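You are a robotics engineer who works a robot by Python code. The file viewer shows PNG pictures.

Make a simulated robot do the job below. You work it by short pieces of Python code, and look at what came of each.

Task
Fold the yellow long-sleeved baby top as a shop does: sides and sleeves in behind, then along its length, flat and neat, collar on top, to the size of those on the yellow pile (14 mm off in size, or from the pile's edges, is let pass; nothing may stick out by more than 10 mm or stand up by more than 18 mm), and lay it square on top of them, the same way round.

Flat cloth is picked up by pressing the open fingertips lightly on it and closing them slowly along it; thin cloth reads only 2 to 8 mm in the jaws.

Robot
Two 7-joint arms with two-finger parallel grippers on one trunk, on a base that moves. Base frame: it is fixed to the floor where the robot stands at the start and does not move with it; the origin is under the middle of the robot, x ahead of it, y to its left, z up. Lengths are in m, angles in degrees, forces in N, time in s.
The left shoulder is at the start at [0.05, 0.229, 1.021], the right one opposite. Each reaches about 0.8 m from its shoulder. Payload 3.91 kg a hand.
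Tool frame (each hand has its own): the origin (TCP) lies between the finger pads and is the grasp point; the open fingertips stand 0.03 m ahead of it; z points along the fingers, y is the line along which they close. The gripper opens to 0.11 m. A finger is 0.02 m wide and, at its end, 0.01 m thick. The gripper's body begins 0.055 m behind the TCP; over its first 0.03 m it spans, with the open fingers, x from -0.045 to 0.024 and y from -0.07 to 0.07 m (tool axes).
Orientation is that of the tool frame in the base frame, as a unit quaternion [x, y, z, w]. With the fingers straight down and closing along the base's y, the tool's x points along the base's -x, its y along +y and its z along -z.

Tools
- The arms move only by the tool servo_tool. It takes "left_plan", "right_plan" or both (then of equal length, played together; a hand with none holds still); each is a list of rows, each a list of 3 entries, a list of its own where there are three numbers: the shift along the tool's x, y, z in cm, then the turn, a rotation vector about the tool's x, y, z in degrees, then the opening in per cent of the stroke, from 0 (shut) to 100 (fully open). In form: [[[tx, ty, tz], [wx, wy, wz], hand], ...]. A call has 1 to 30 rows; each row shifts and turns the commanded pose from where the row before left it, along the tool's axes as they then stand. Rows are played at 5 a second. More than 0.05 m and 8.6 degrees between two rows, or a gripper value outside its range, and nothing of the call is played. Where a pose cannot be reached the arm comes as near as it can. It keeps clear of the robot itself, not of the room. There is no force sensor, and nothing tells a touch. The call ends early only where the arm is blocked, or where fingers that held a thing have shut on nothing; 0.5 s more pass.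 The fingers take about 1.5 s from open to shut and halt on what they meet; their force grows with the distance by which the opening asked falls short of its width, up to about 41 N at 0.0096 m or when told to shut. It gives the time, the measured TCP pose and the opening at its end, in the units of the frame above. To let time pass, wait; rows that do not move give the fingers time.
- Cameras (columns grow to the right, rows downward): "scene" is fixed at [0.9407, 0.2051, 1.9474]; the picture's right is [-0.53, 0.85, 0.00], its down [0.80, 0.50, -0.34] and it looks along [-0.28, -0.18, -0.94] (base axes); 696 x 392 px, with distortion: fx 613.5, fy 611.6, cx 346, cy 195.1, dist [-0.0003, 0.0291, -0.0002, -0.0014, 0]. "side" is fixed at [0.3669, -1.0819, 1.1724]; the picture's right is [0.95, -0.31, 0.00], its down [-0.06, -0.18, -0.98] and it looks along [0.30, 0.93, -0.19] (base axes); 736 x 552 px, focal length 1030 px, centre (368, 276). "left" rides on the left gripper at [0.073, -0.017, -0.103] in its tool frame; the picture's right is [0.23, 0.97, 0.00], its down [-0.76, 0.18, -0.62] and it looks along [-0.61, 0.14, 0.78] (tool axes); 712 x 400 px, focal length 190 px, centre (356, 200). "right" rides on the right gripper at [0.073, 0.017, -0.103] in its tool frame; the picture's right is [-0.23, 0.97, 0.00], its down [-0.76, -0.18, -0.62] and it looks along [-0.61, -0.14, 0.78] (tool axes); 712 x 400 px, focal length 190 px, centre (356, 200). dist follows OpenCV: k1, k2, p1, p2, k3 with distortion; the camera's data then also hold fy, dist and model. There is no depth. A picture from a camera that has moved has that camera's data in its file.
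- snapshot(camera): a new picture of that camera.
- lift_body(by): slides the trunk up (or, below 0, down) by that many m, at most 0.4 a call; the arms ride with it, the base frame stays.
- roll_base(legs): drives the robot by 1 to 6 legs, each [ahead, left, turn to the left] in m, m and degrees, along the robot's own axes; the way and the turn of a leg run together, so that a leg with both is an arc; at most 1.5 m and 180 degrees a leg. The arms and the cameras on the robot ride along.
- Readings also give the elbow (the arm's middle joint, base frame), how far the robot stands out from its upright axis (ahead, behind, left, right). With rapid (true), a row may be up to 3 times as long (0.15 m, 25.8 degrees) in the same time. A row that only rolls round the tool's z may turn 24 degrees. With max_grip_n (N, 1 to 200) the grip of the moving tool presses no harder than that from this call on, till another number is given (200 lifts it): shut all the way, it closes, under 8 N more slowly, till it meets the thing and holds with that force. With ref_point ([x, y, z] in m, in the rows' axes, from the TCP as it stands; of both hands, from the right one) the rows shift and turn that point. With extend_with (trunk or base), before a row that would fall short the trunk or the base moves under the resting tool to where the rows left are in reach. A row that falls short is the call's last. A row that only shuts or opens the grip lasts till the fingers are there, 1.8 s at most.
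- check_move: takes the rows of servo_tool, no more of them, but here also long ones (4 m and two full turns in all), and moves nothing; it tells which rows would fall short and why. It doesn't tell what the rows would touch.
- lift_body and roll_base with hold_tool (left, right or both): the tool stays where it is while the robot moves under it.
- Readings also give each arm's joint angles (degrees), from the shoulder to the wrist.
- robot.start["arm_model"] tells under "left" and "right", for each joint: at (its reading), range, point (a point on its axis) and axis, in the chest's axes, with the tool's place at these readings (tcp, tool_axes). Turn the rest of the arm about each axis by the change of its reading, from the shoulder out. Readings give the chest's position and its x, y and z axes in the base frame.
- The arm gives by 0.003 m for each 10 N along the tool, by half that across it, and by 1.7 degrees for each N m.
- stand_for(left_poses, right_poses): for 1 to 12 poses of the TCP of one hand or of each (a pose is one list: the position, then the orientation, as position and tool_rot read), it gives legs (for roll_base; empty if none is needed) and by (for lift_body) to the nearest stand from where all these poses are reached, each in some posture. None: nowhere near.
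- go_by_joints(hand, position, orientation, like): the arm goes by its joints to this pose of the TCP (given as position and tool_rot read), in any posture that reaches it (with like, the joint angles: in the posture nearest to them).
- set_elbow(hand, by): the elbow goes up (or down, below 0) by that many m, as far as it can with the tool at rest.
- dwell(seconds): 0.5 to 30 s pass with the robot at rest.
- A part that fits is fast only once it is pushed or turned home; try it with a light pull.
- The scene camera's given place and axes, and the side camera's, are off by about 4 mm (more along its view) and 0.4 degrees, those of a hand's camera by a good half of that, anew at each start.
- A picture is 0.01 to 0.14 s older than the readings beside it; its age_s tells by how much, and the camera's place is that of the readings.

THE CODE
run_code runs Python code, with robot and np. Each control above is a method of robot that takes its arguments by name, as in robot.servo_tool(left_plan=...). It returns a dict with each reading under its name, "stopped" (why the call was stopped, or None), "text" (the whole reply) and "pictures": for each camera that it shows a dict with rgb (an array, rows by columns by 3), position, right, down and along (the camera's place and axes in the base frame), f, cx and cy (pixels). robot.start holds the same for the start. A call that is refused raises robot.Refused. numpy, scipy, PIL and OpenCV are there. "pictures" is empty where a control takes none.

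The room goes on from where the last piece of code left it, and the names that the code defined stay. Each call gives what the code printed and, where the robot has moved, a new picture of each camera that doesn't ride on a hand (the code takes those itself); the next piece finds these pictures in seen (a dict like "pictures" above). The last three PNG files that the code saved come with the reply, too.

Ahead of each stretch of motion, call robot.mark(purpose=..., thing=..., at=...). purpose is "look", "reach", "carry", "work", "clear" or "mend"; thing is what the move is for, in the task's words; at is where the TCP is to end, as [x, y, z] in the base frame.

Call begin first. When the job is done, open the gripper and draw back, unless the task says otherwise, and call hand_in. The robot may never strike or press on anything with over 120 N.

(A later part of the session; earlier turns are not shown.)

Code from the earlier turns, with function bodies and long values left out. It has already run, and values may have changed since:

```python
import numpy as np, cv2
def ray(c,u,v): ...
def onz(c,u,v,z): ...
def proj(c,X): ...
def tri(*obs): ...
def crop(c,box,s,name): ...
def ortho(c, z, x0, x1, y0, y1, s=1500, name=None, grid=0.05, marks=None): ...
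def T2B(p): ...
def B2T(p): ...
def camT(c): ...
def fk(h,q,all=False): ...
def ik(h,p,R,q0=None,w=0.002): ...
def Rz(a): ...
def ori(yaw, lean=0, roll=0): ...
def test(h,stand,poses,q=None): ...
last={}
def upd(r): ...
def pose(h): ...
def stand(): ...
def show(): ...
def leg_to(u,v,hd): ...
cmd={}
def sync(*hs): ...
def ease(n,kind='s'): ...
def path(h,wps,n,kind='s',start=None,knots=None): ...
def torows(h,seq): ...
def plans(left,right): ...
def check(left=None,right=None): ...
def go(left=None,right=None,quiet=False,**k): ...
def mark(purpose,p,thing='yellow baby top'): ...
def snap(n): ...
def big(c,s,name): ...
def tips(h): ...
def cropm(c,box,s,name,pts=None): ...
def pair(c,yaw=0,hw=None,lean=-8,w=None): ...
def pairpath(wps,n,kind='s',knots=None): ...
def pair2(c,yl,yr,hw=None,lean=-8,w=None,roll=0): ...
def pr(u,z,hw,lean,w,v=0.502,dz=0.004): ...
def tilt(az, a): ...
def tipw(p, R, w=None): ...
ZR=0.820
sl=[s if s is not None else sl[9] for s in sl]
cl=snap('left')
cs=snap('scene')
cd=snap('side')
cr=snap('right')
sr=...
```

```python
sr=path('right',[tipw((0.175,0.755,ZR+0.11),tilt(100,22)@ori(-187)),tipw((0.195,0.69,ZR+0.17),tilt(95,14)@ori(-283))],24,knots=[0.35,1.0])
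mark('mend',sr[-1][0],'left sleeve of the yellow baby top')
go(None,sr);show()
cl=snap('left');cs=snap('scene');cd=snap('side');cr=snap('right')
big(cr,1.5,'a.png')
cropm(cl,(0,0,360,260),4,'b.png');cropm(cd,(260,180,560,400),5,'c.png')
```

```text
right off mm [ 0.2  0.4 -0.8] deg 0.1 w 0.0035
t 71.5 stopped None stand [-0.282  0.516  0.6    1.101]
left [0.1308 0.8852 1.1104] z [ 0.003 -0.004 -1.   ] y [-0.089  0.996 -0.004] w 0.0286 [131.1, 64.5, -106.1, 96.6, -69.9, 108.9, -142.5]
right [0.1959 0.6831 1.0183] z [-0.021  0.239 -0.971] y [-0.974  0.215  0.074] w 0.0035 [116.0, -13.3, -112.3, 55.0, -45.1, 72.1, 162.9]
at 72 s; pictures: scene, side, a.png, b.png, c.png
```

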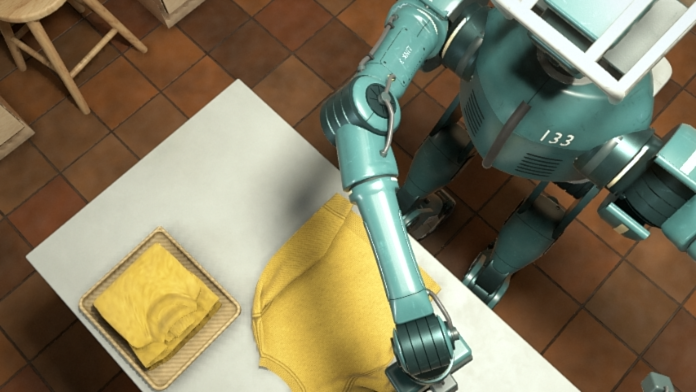

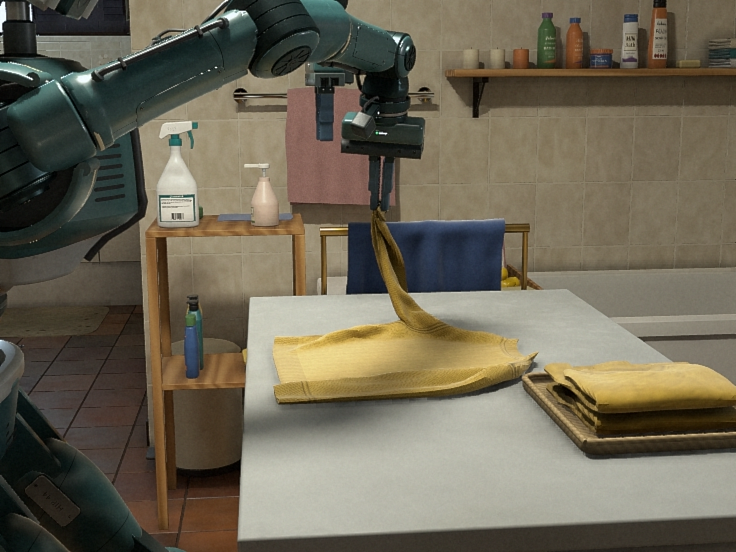

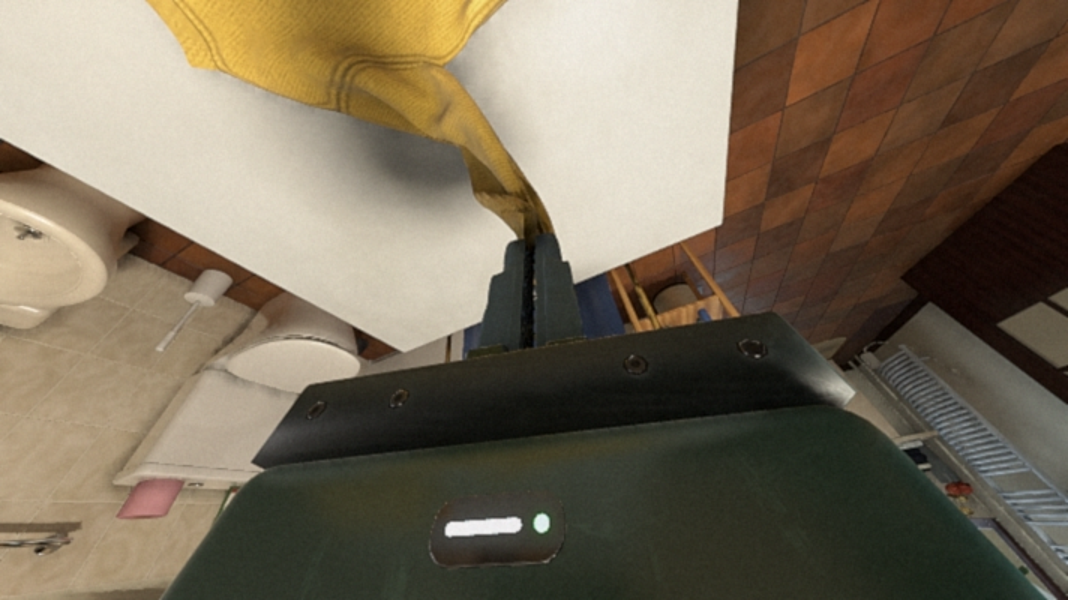

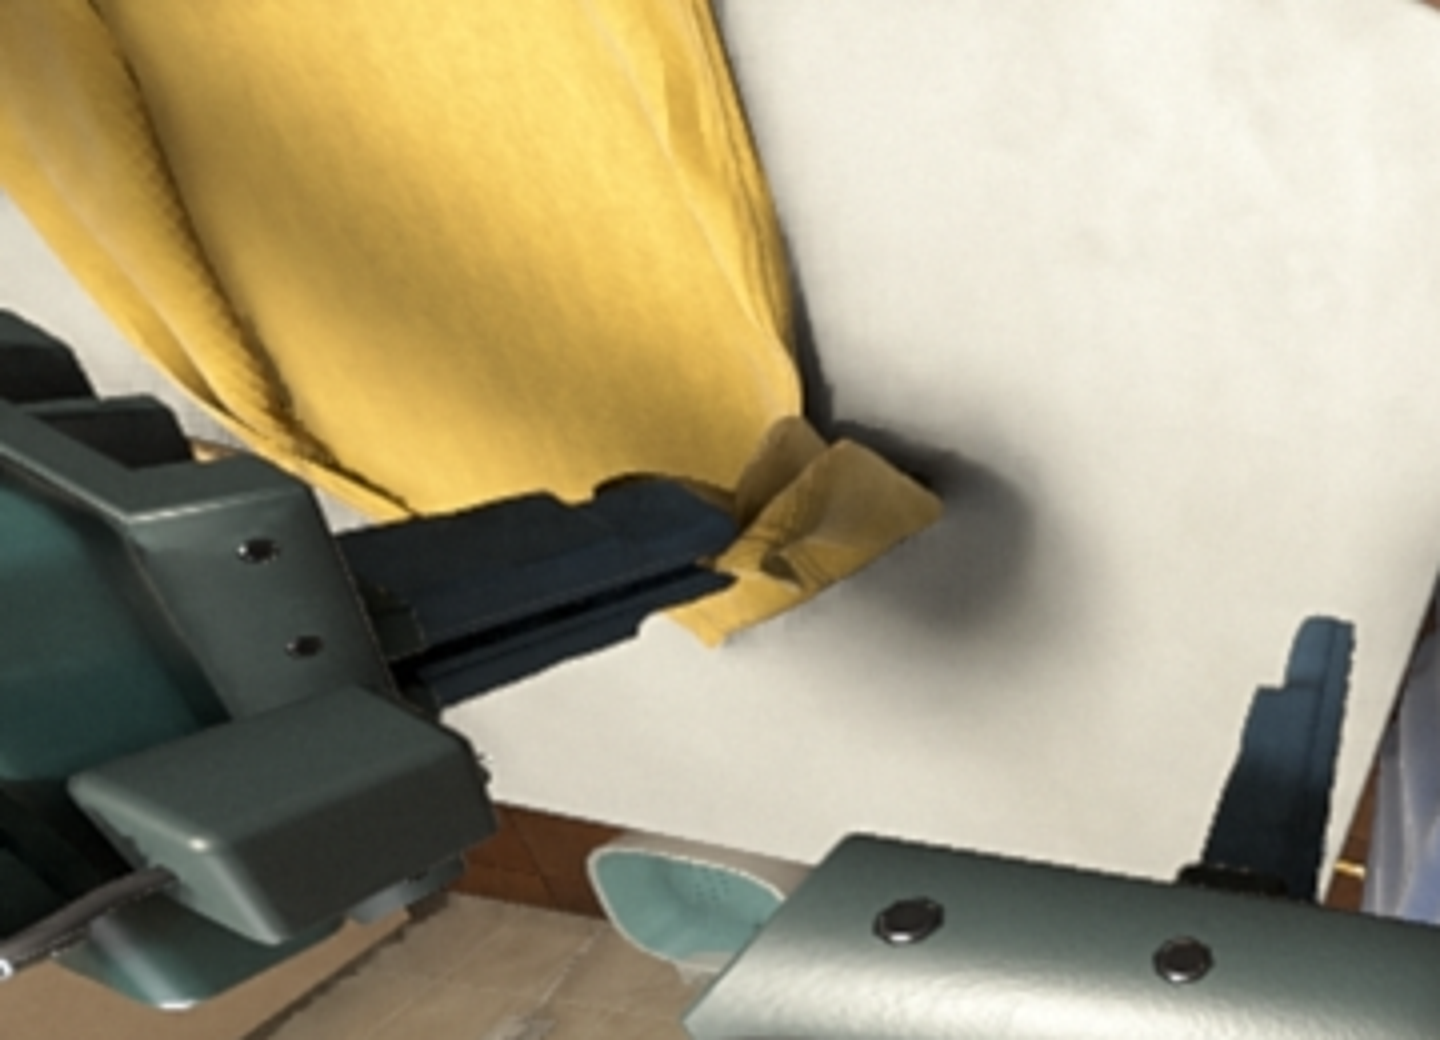

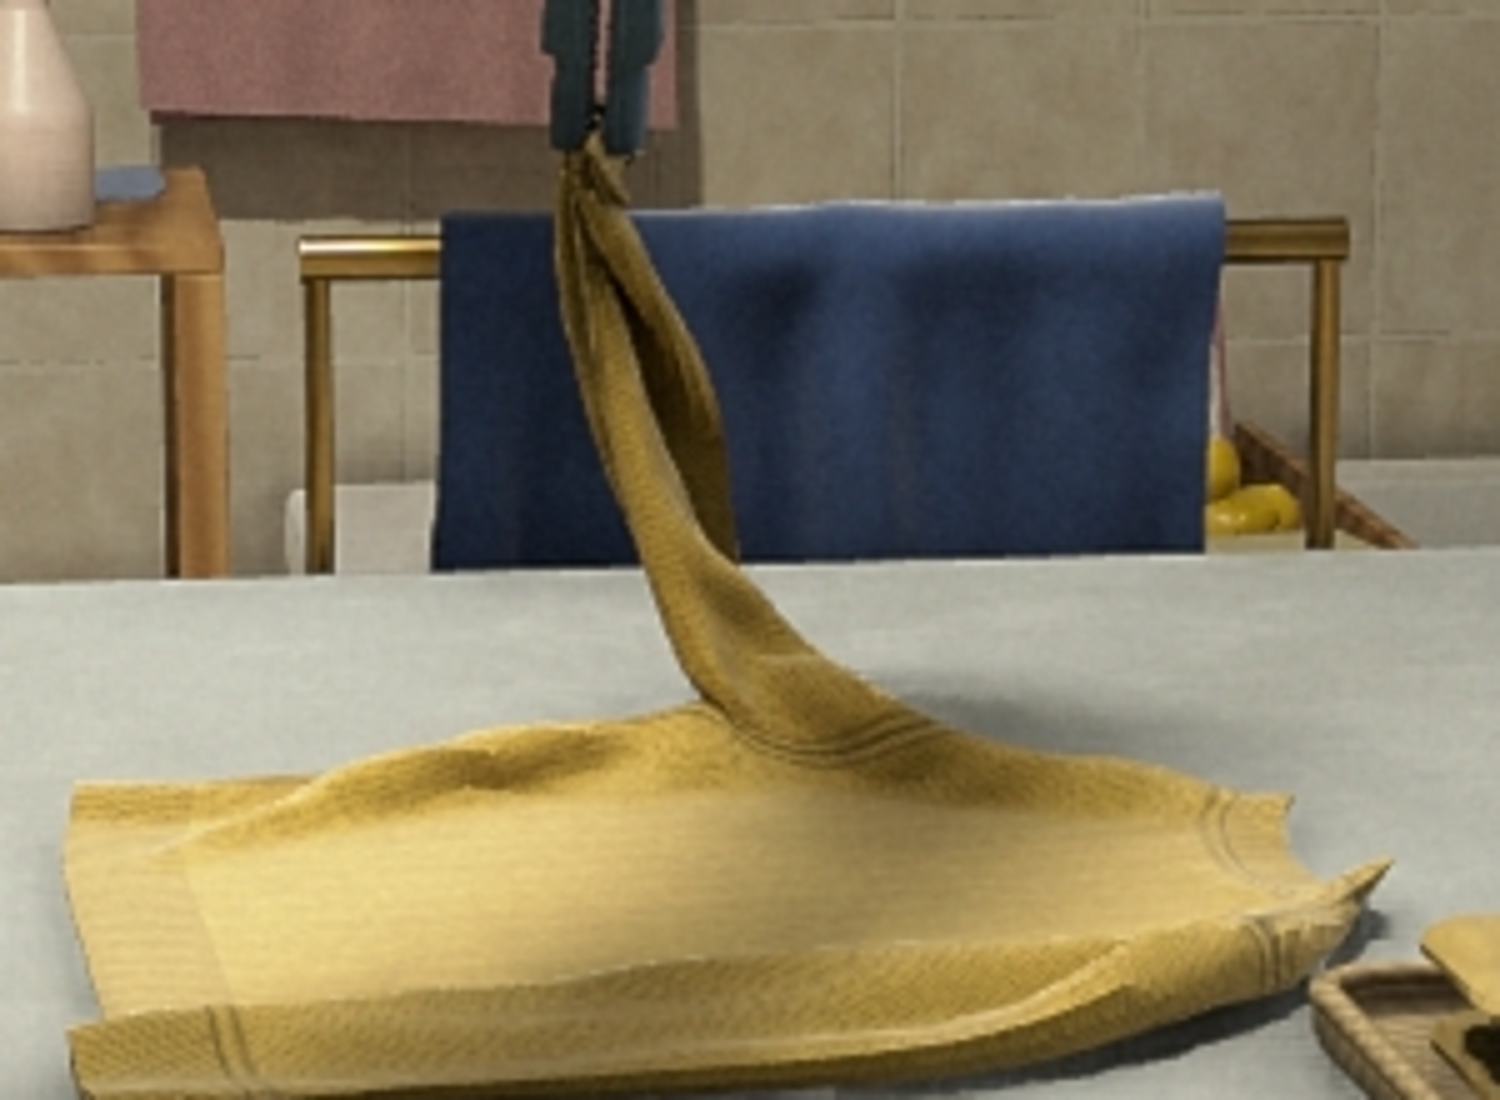

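```python
ortho(cr,0.83,0.0,0.42,0.45,0.80,2600,'a.png')
cropm(cr,(80,0,440,200),4,'b.png')
ortho(cs,0.825,-0.03,0.40,0.28,0.74,2400,'c.png')
```

```text
at 72 s; pictures: a.png, b.png, c.png
```

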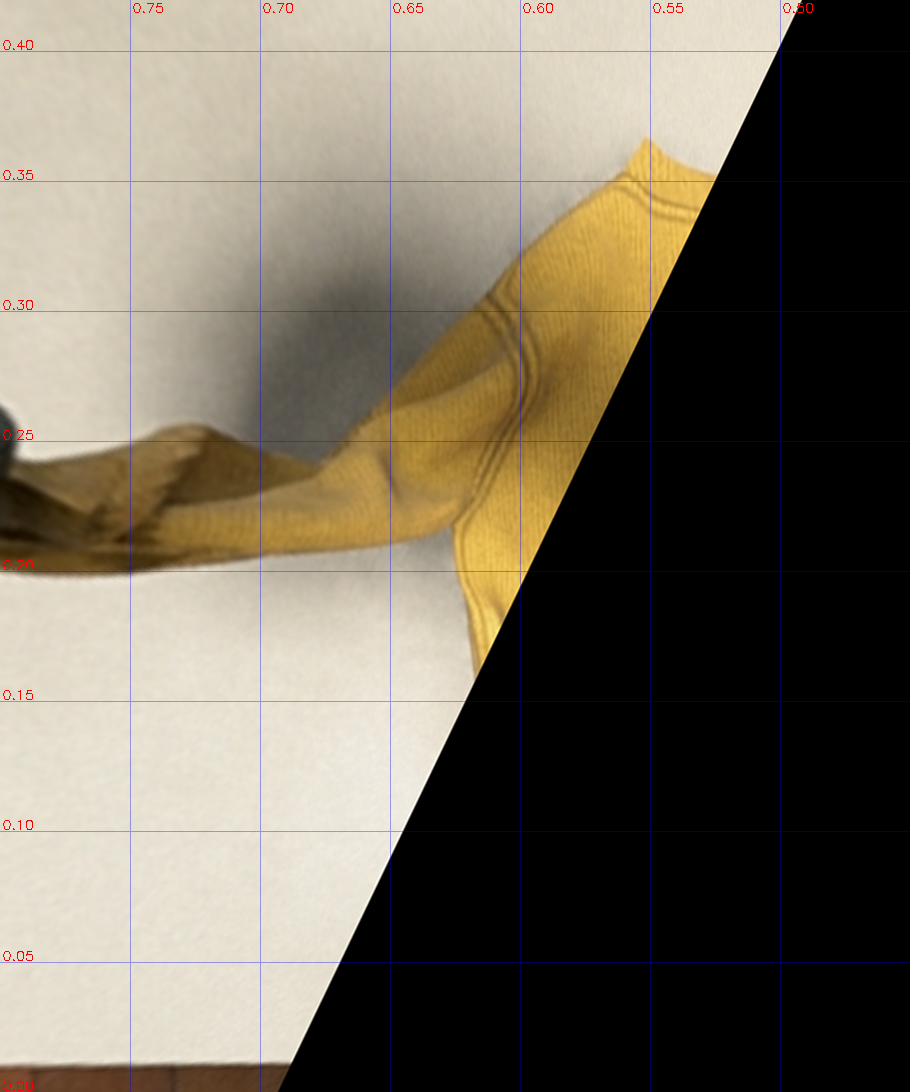

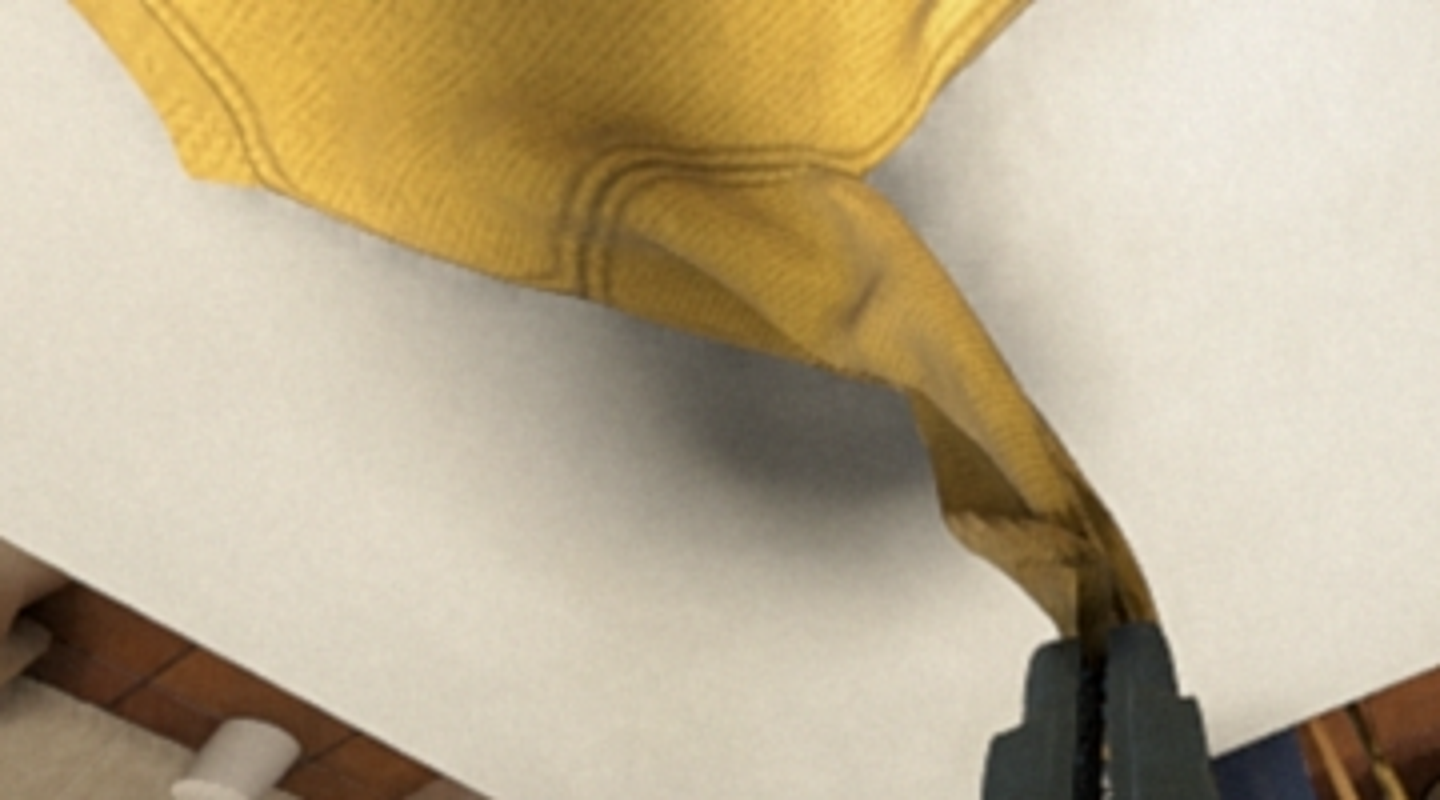

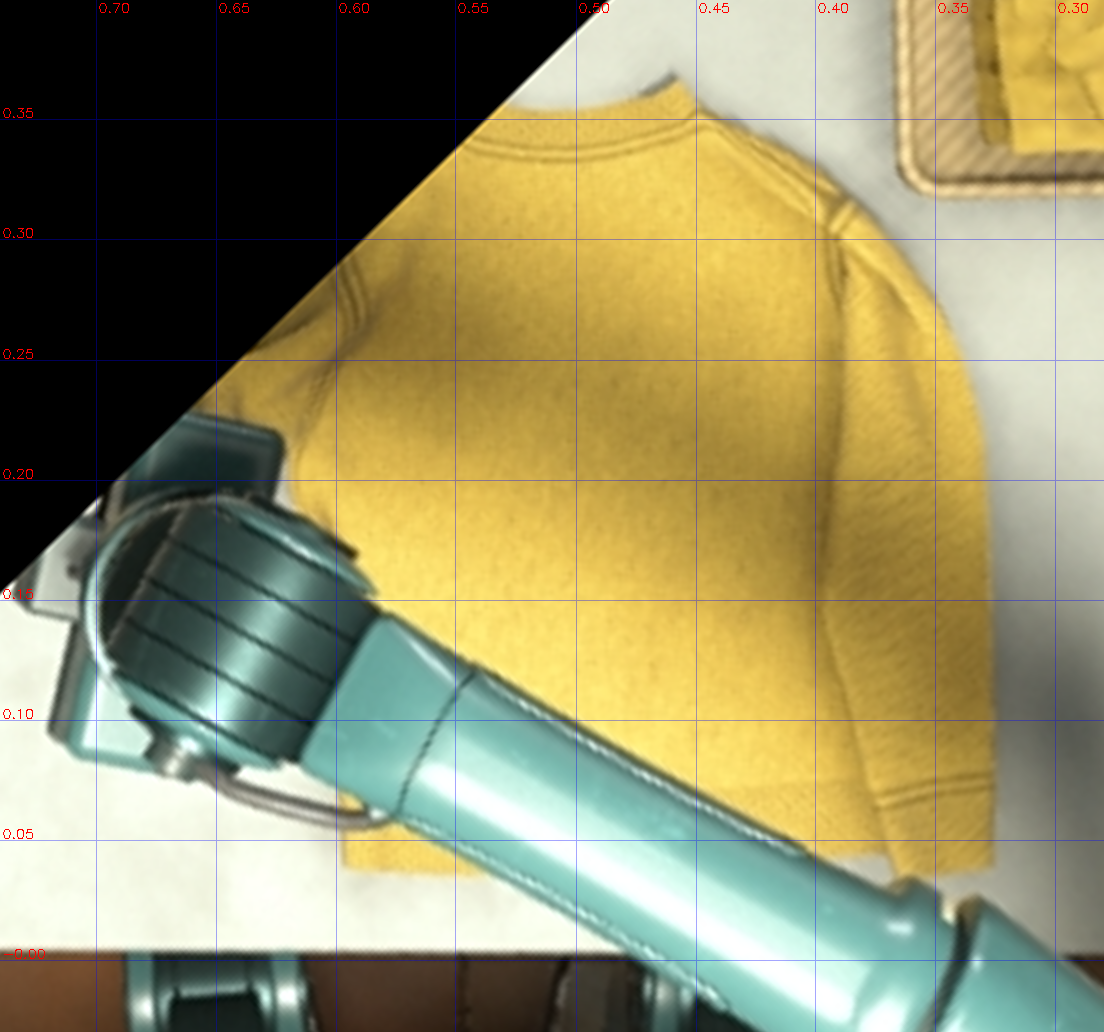

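```python
sr=path('right',[tipw((0.245,0.745,ZR+0.105),tilt(65,28)@ori(-283)),tipw((0.245,0.785,ZR+0.04),tilt(65,36)@ori(-283)),tipw((0.195,0.79,ZR+0.018),tilt(80,30)@ori(-285)),tipw((0.135,0.785,ZR+0.012),tilt(95,25)@ori(-287))],18)
check(None,sr)
test('right',stand(),[(s[0],s[1]) for s in sr[2::3]],last['right_joint angles'])
```

```text
right_plan 18 max step cm 2.3 deg 4.2
every row is in reach
right [0.217 0.7   0.999] [ 113.  -15. -114.   51.  -48.   66.  161.] err 0.0000 0.0 elb [ 0.32 -0.13  0.11]
right [0.238 0.725 0.963] [ 108.  -17. -115.   51.  -54.   53.  163.] err 0.0000 0.0 elb [ 0.33 -0.12  0.08]
right [0.239 0.757 0.91 ] [ 102.  -20. -119.   51.  -58.   40.  166.] err 0.0000 0.0 elb [ 0.33 -0.11  0.05]
right [0.219 0.774 0.871] [  90.  -20. -107.   47.  -74.   45.  169.] err 0.0000 0.0 elb [ 0.33 -0.11 -0.01]
right [0.168 0.775 0.861] [  93.  -20. -112.   53.  -61.   46.  169.] err 0.0040 2.1 elb [ 0.33 -0.11  0.01]
right [0.136 0.772 0.859] [  97.  -20. -117.   58.  -51.   45.  169.] err 0.0073 3.5 elb [ 0.33 -0.11  0.03]
at 72 s; pictures: scene, side
```

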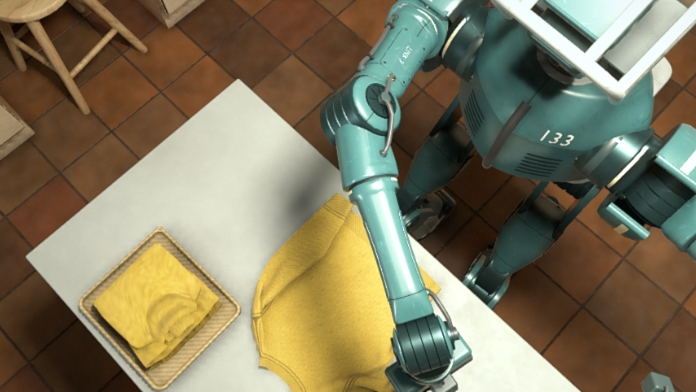

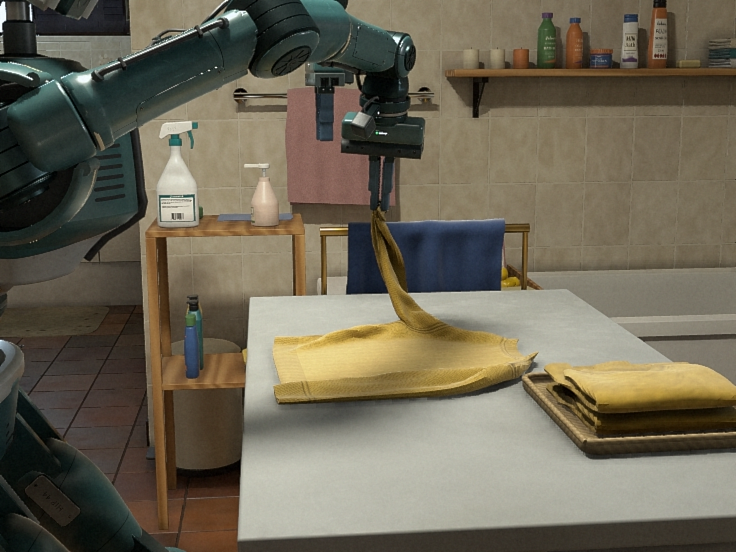

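```python
sr=path('right',[tipw((0.245,0.745,ZR+0.105),tilt(65,28)@ori(-283)),tipw((0.24,0.785,ZR+0.04),tilt(68,36)@ori(-281)),tipw((0.195,0.79,ZR+0.02),tilt(75,34)@ori(-279)),tipw((0.135,0.78,ZR+0.016),tilt(75,32)@ori(-274))],18)
check(None,sr)
mark('mend',sr[-1][0],'left sleeve of the yellow baby top')
go(None,sr);show()
cl=snap('left');cs=snap('scene');cd=snap('side');cr=snap('right')
big(cr,1.5,'a.png')
cropm(cl,(0,0,360,260),4,'b.png');cropm(cd,(260,260,560,400),5,'c.png')
```

```text
right_plan 18 max step cm 2.3 deg 3.3
every row is in reach
right off mm [ 0.2  0.7 -1.4] deg 0.3 w 0.0035
t 76.5 stopped None stand [-0.282  0.516  0.6    1.102]
left [0.1307 0.8853 1.1103] z [ 0.003 -0.004 -1.   ] y [-0.089  0.996 -0.004] w 0.0286 [131.1, 64.6, -106.1, 96.8, -70.0, 108.8, -142.5]
right [0.1311 0.7654 0.86  ] z [ 0.134  0.515 -0.847] y [-0.99   0.098 -0.097] w 0.0035 [111.7, -23.6, -130.9, 74.7, -52.0, 20.6, 173.2]
at 77 s; pictures: scene, side, a.png, b.png, c.png
```

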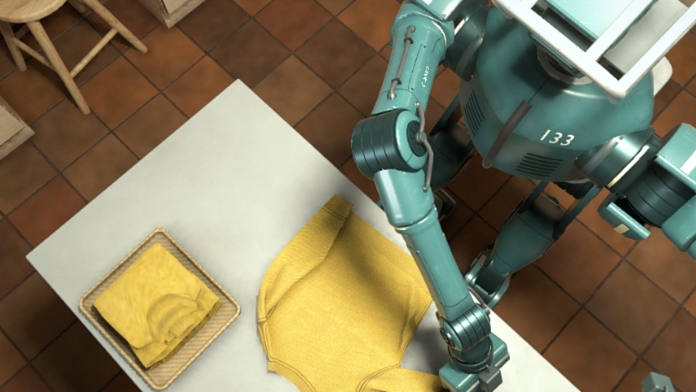

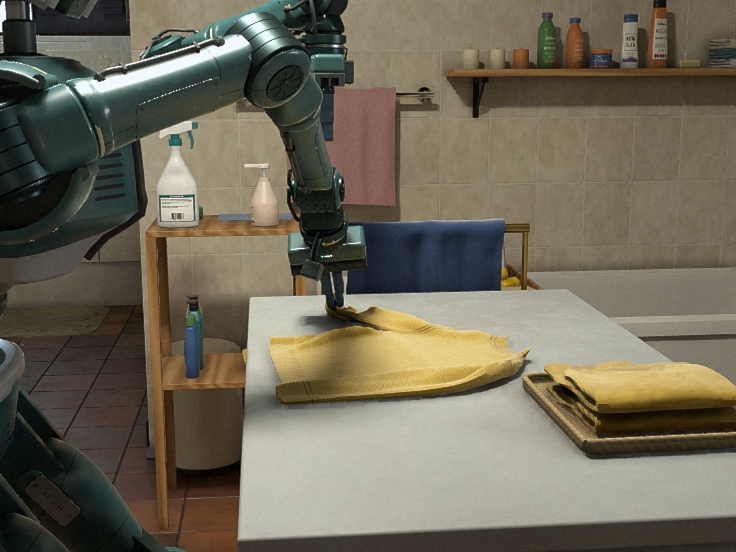

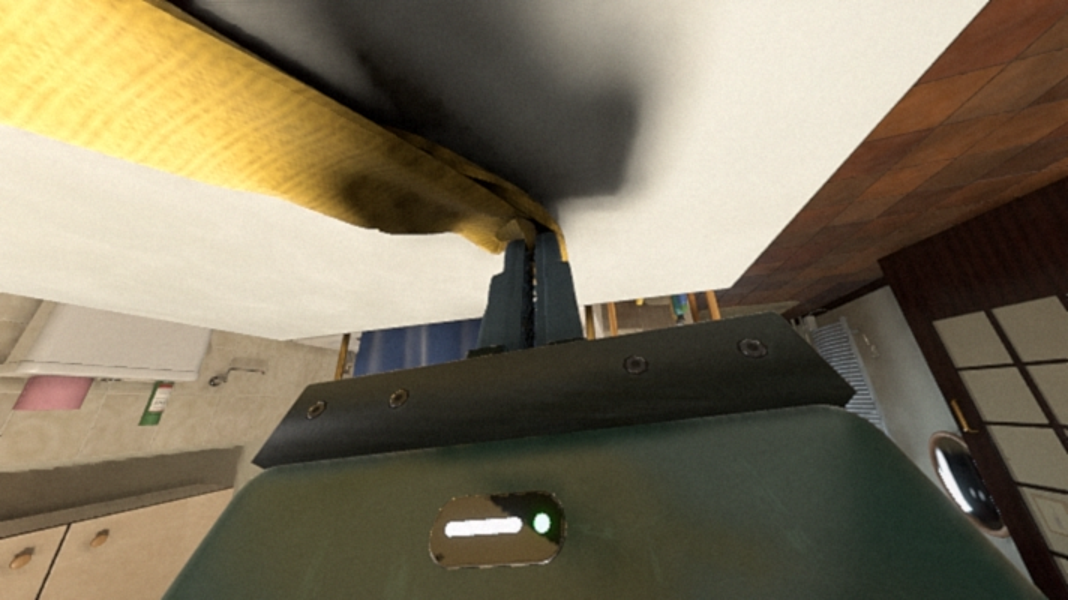

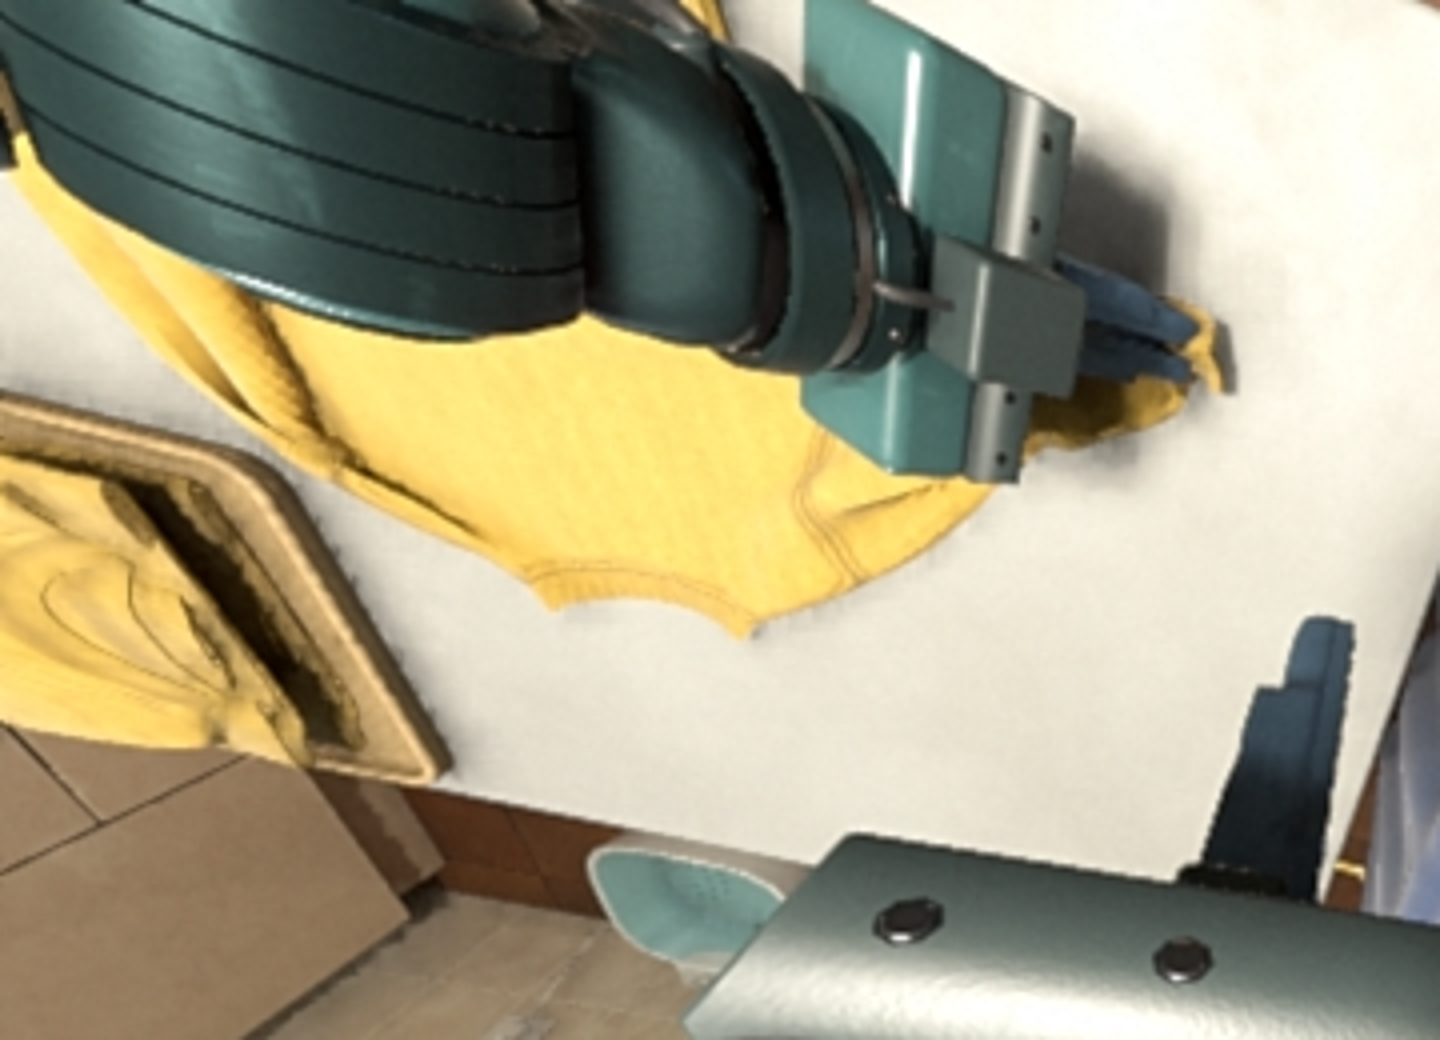

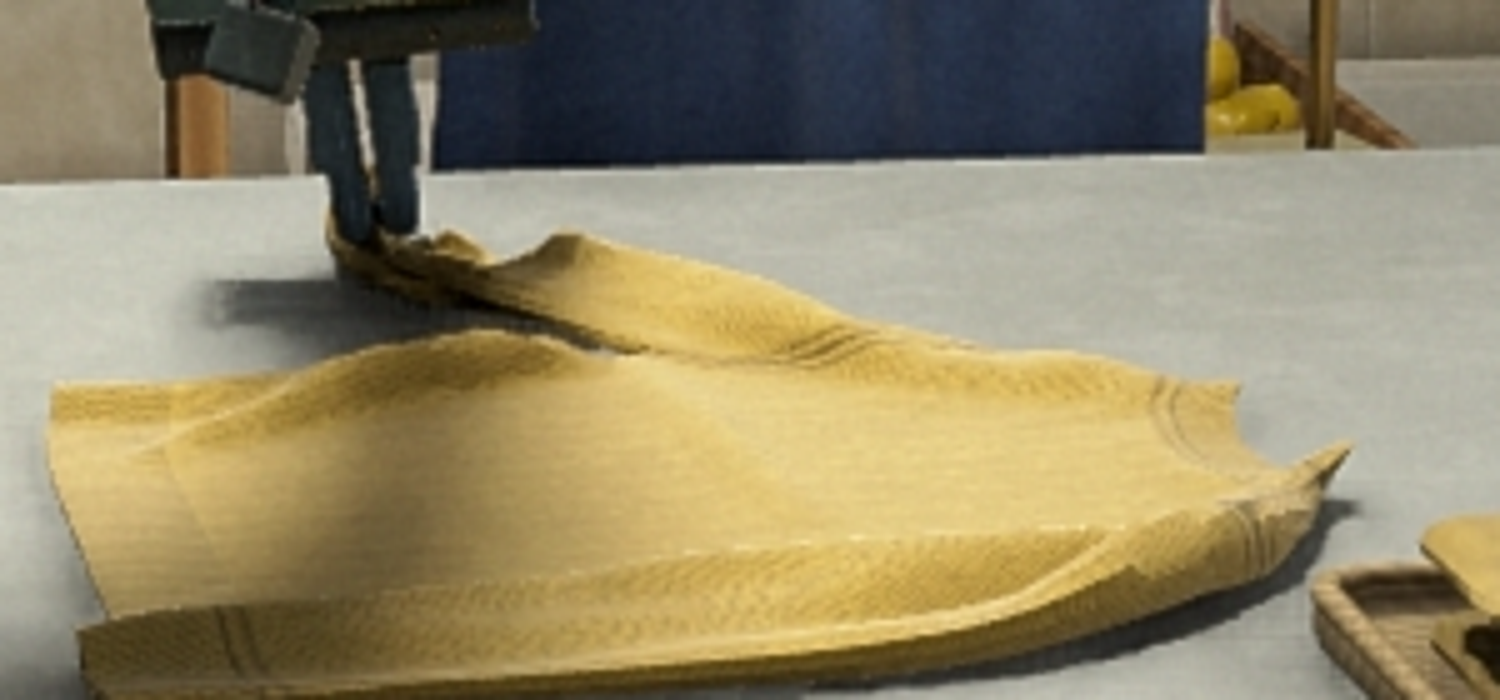

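```python
p,R,w=cmd['right']
sr=path('right',[(p+np.array([-0.008,0,0.0]),tilt(75,32)@ori(-272),0.03),(p+np.array([-0.025,-0.01,0.035]),tilt(75,26)@ori(-262),0.035),((0.06,0.62,0.94),tilt(80,10)@ori(-220),0.035),((0.04,0.50,0.95),ori(-185),0.035)],17,'l',knots=[0.18,0.35,0.7,1.0])
check(None,sr)
mark('clear',sr[-1][0],'left sleeve of the yellow baby top')
go(None,sr);show()
cl=snap('left');cs=snap('scene');cd=snap('side');cr=snap('right')
a=ortho(cl,0.829,-0.03,0.42,0.36,0.88,2200,'a.png')
ortho(cs,0.825,-0.03,0.40,0.28,0.84,2200,'b.png');cropm(cd,(260,260,560,420),5,'c.png')
```

```text
right_plan 17 max step cm 3.0 deg 7.5
every row is in reach
right off mm [-0.4  0.7 -1. ] deg 0.3 w 0.0351
t 80.9 stopped None stand [-0.282  0.516  0.6    1.101]
left [0.1307 0.8853 1.1103] z [ 0.003 -0.004 -1.   ] y [-0.089  0.996 -0.004] w 0.0286 [131.1, 64.5, -106.1, 96.6, -69.9, 108.9, -142.5]
right [0.0396 0.5007 0.949 ] z [ 0.002 -0.004 -1.   ] y [-0.088 -0.996  0.004] w 0.0351 [126.5, 14.3, -116.2, 119.5, -63.6, 61.6, 95.7]
at 81 s; pictures: scene, side, a.png, b.png, c.png
```

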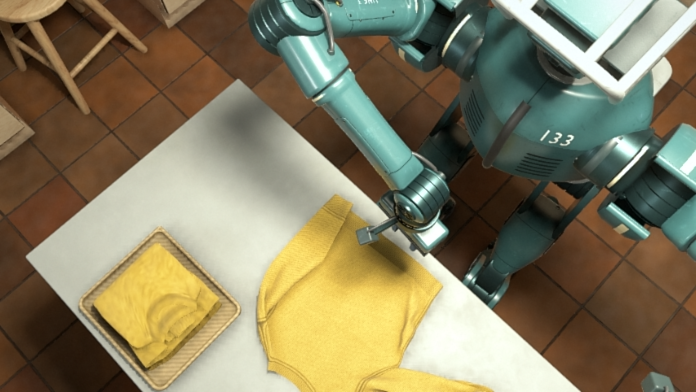

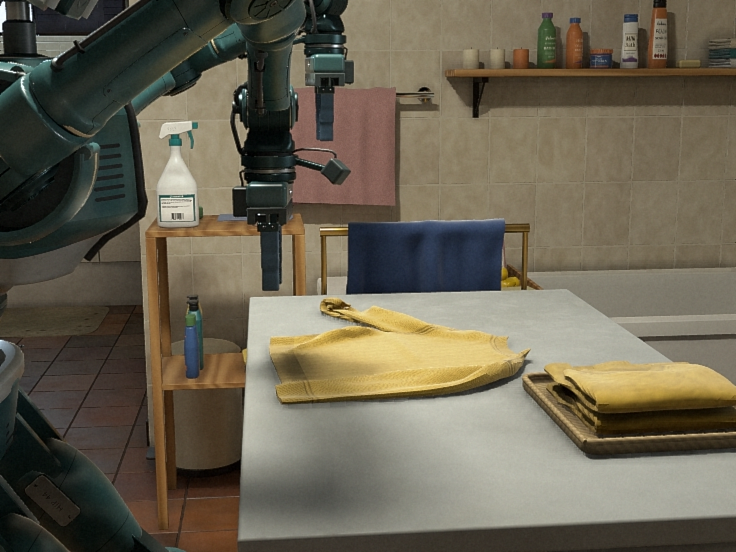

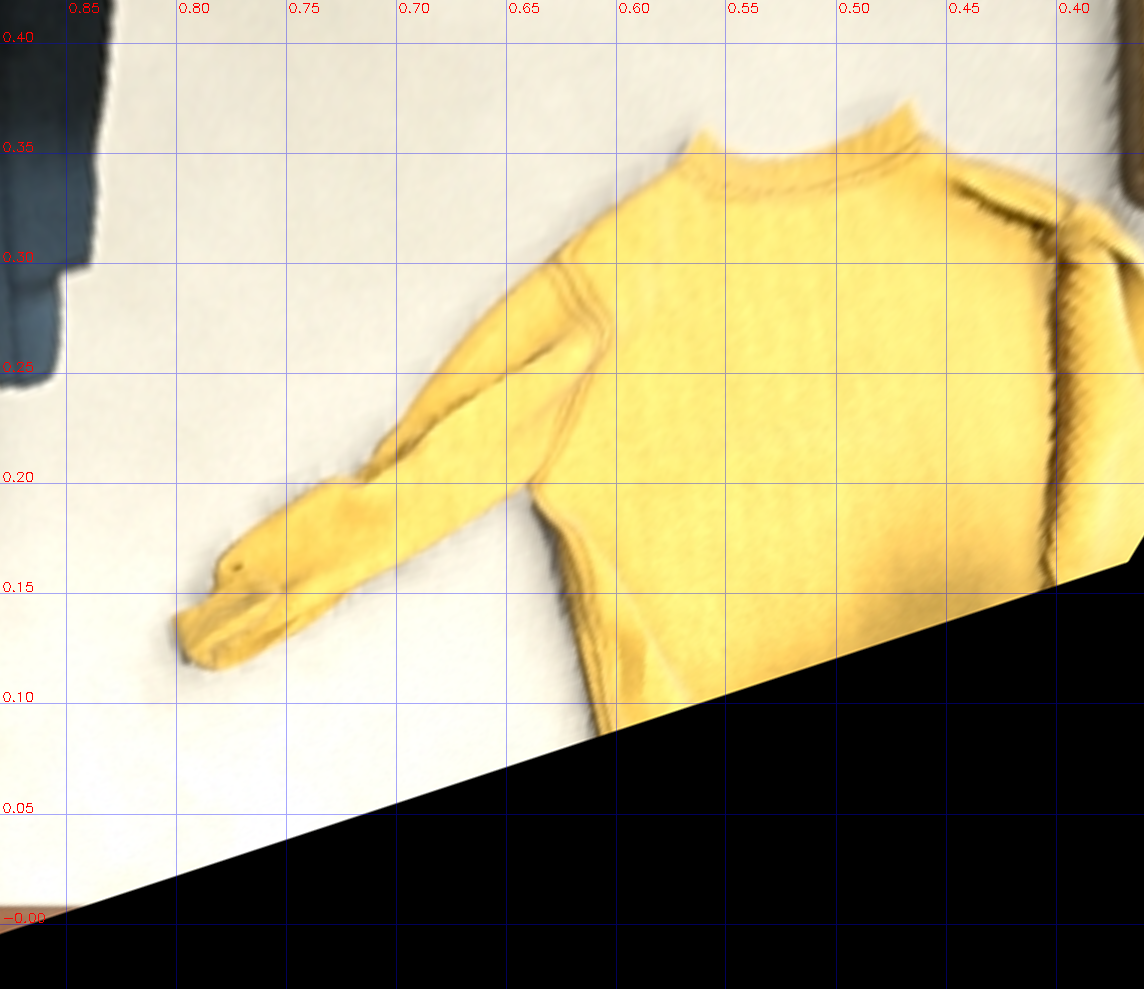

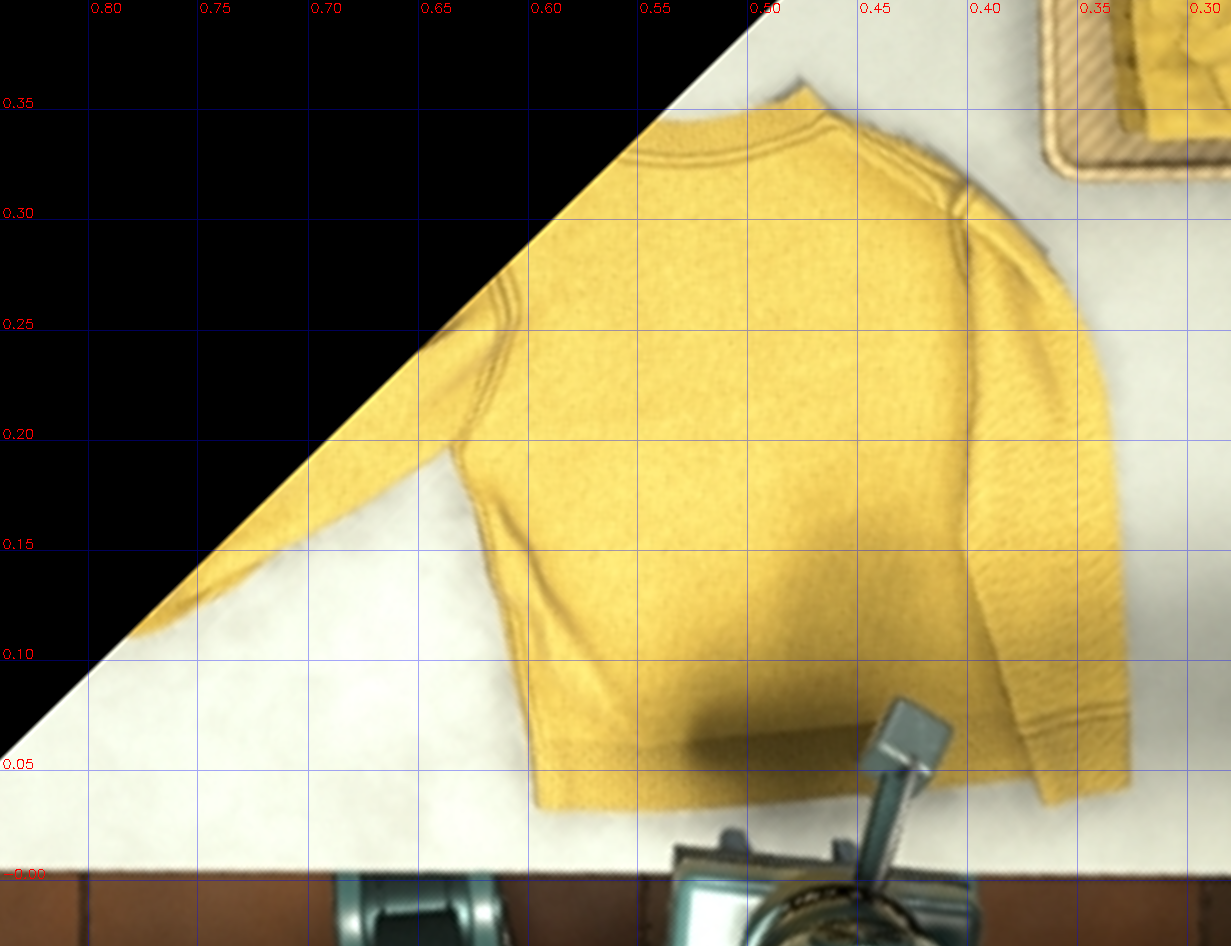

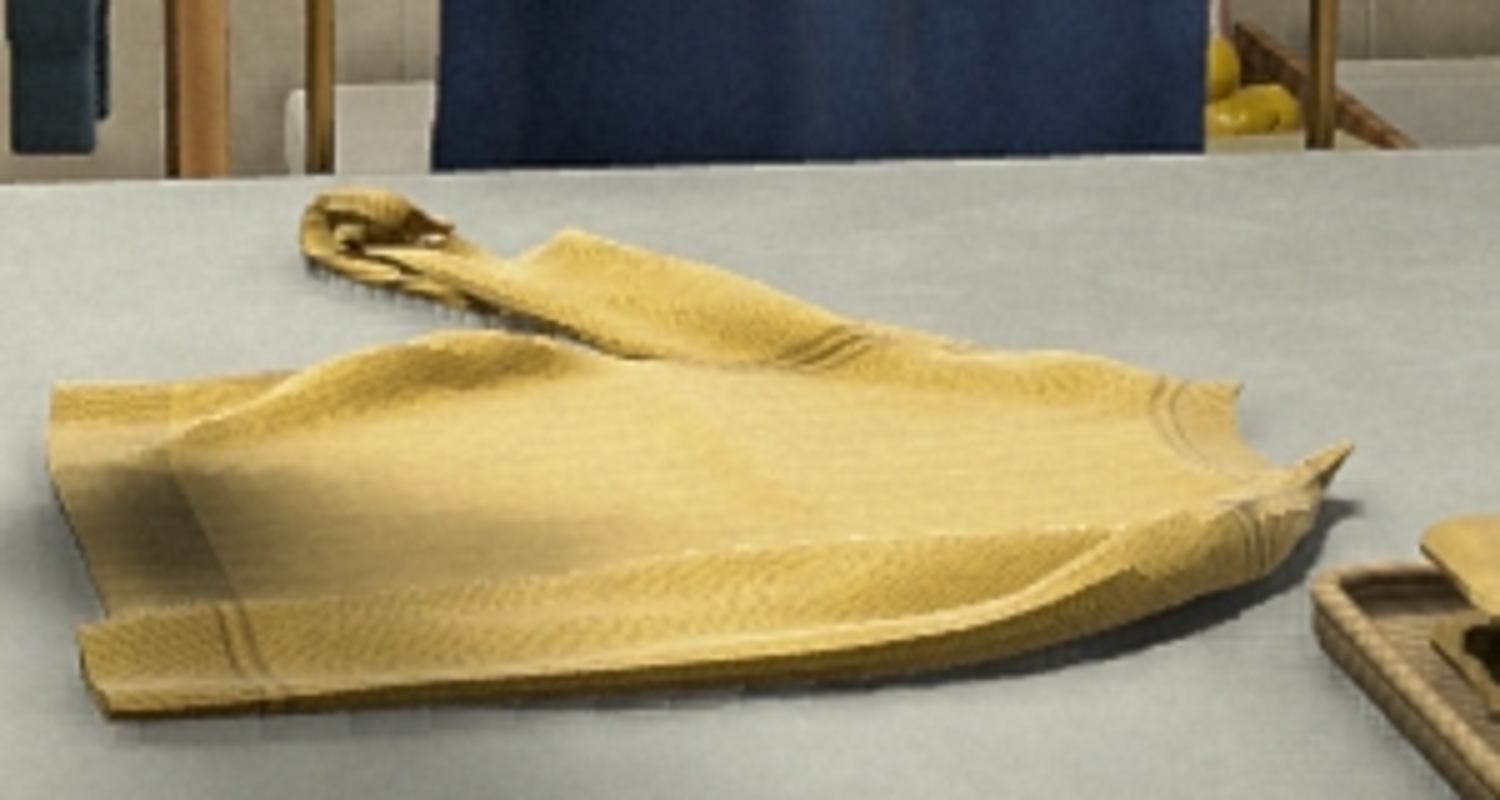

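```python
sl=path('left',[((0.115,0.83,1.0),ori(80),0.03),((0.10,0.795,0.93),ori(135),0.03)],19,knots=[0.58,1.0],kind='l')
check(sl,None)
mark('reach',(0.24,0.685,0.856),'left sleeve of the yellow baby top')
go(sl,None);show()
cl=snap('left')
ortho(cl,0.832,0.07,0.36,0.55,0.86,4000,'a.png',grid=0.02);big(cl,2,'b.png')
```

```text
left_plan 19 max step cm 1.2 deg 6.9
every row is in reach
left off mm [ 0.9 -0.3 -0.2] deg 0.2 w 0.0286
t 85.2 stopped None stand [-0.282  0.516  0.6    1.101]
left [0.1009 0.7947 0.9298] z [ 0.001 -0.002 -1.   ] y [-0.706 -0.709  0.001] w 0.0286 [120.8, 62.9, -122.4, 120.9, -80.5, 79.3, 7.6]
right [0.0397 0.5008 0.949 ] z [ 0.002 -0.002 -1.   ] y [-0.09  -0.996  0.002] w 0.0351 [126.5, 14.3, -116.2, 119.5, -63.6, 61.5, 95.8]
at 85 s; pictures: scene, side, a.png, b.png
```

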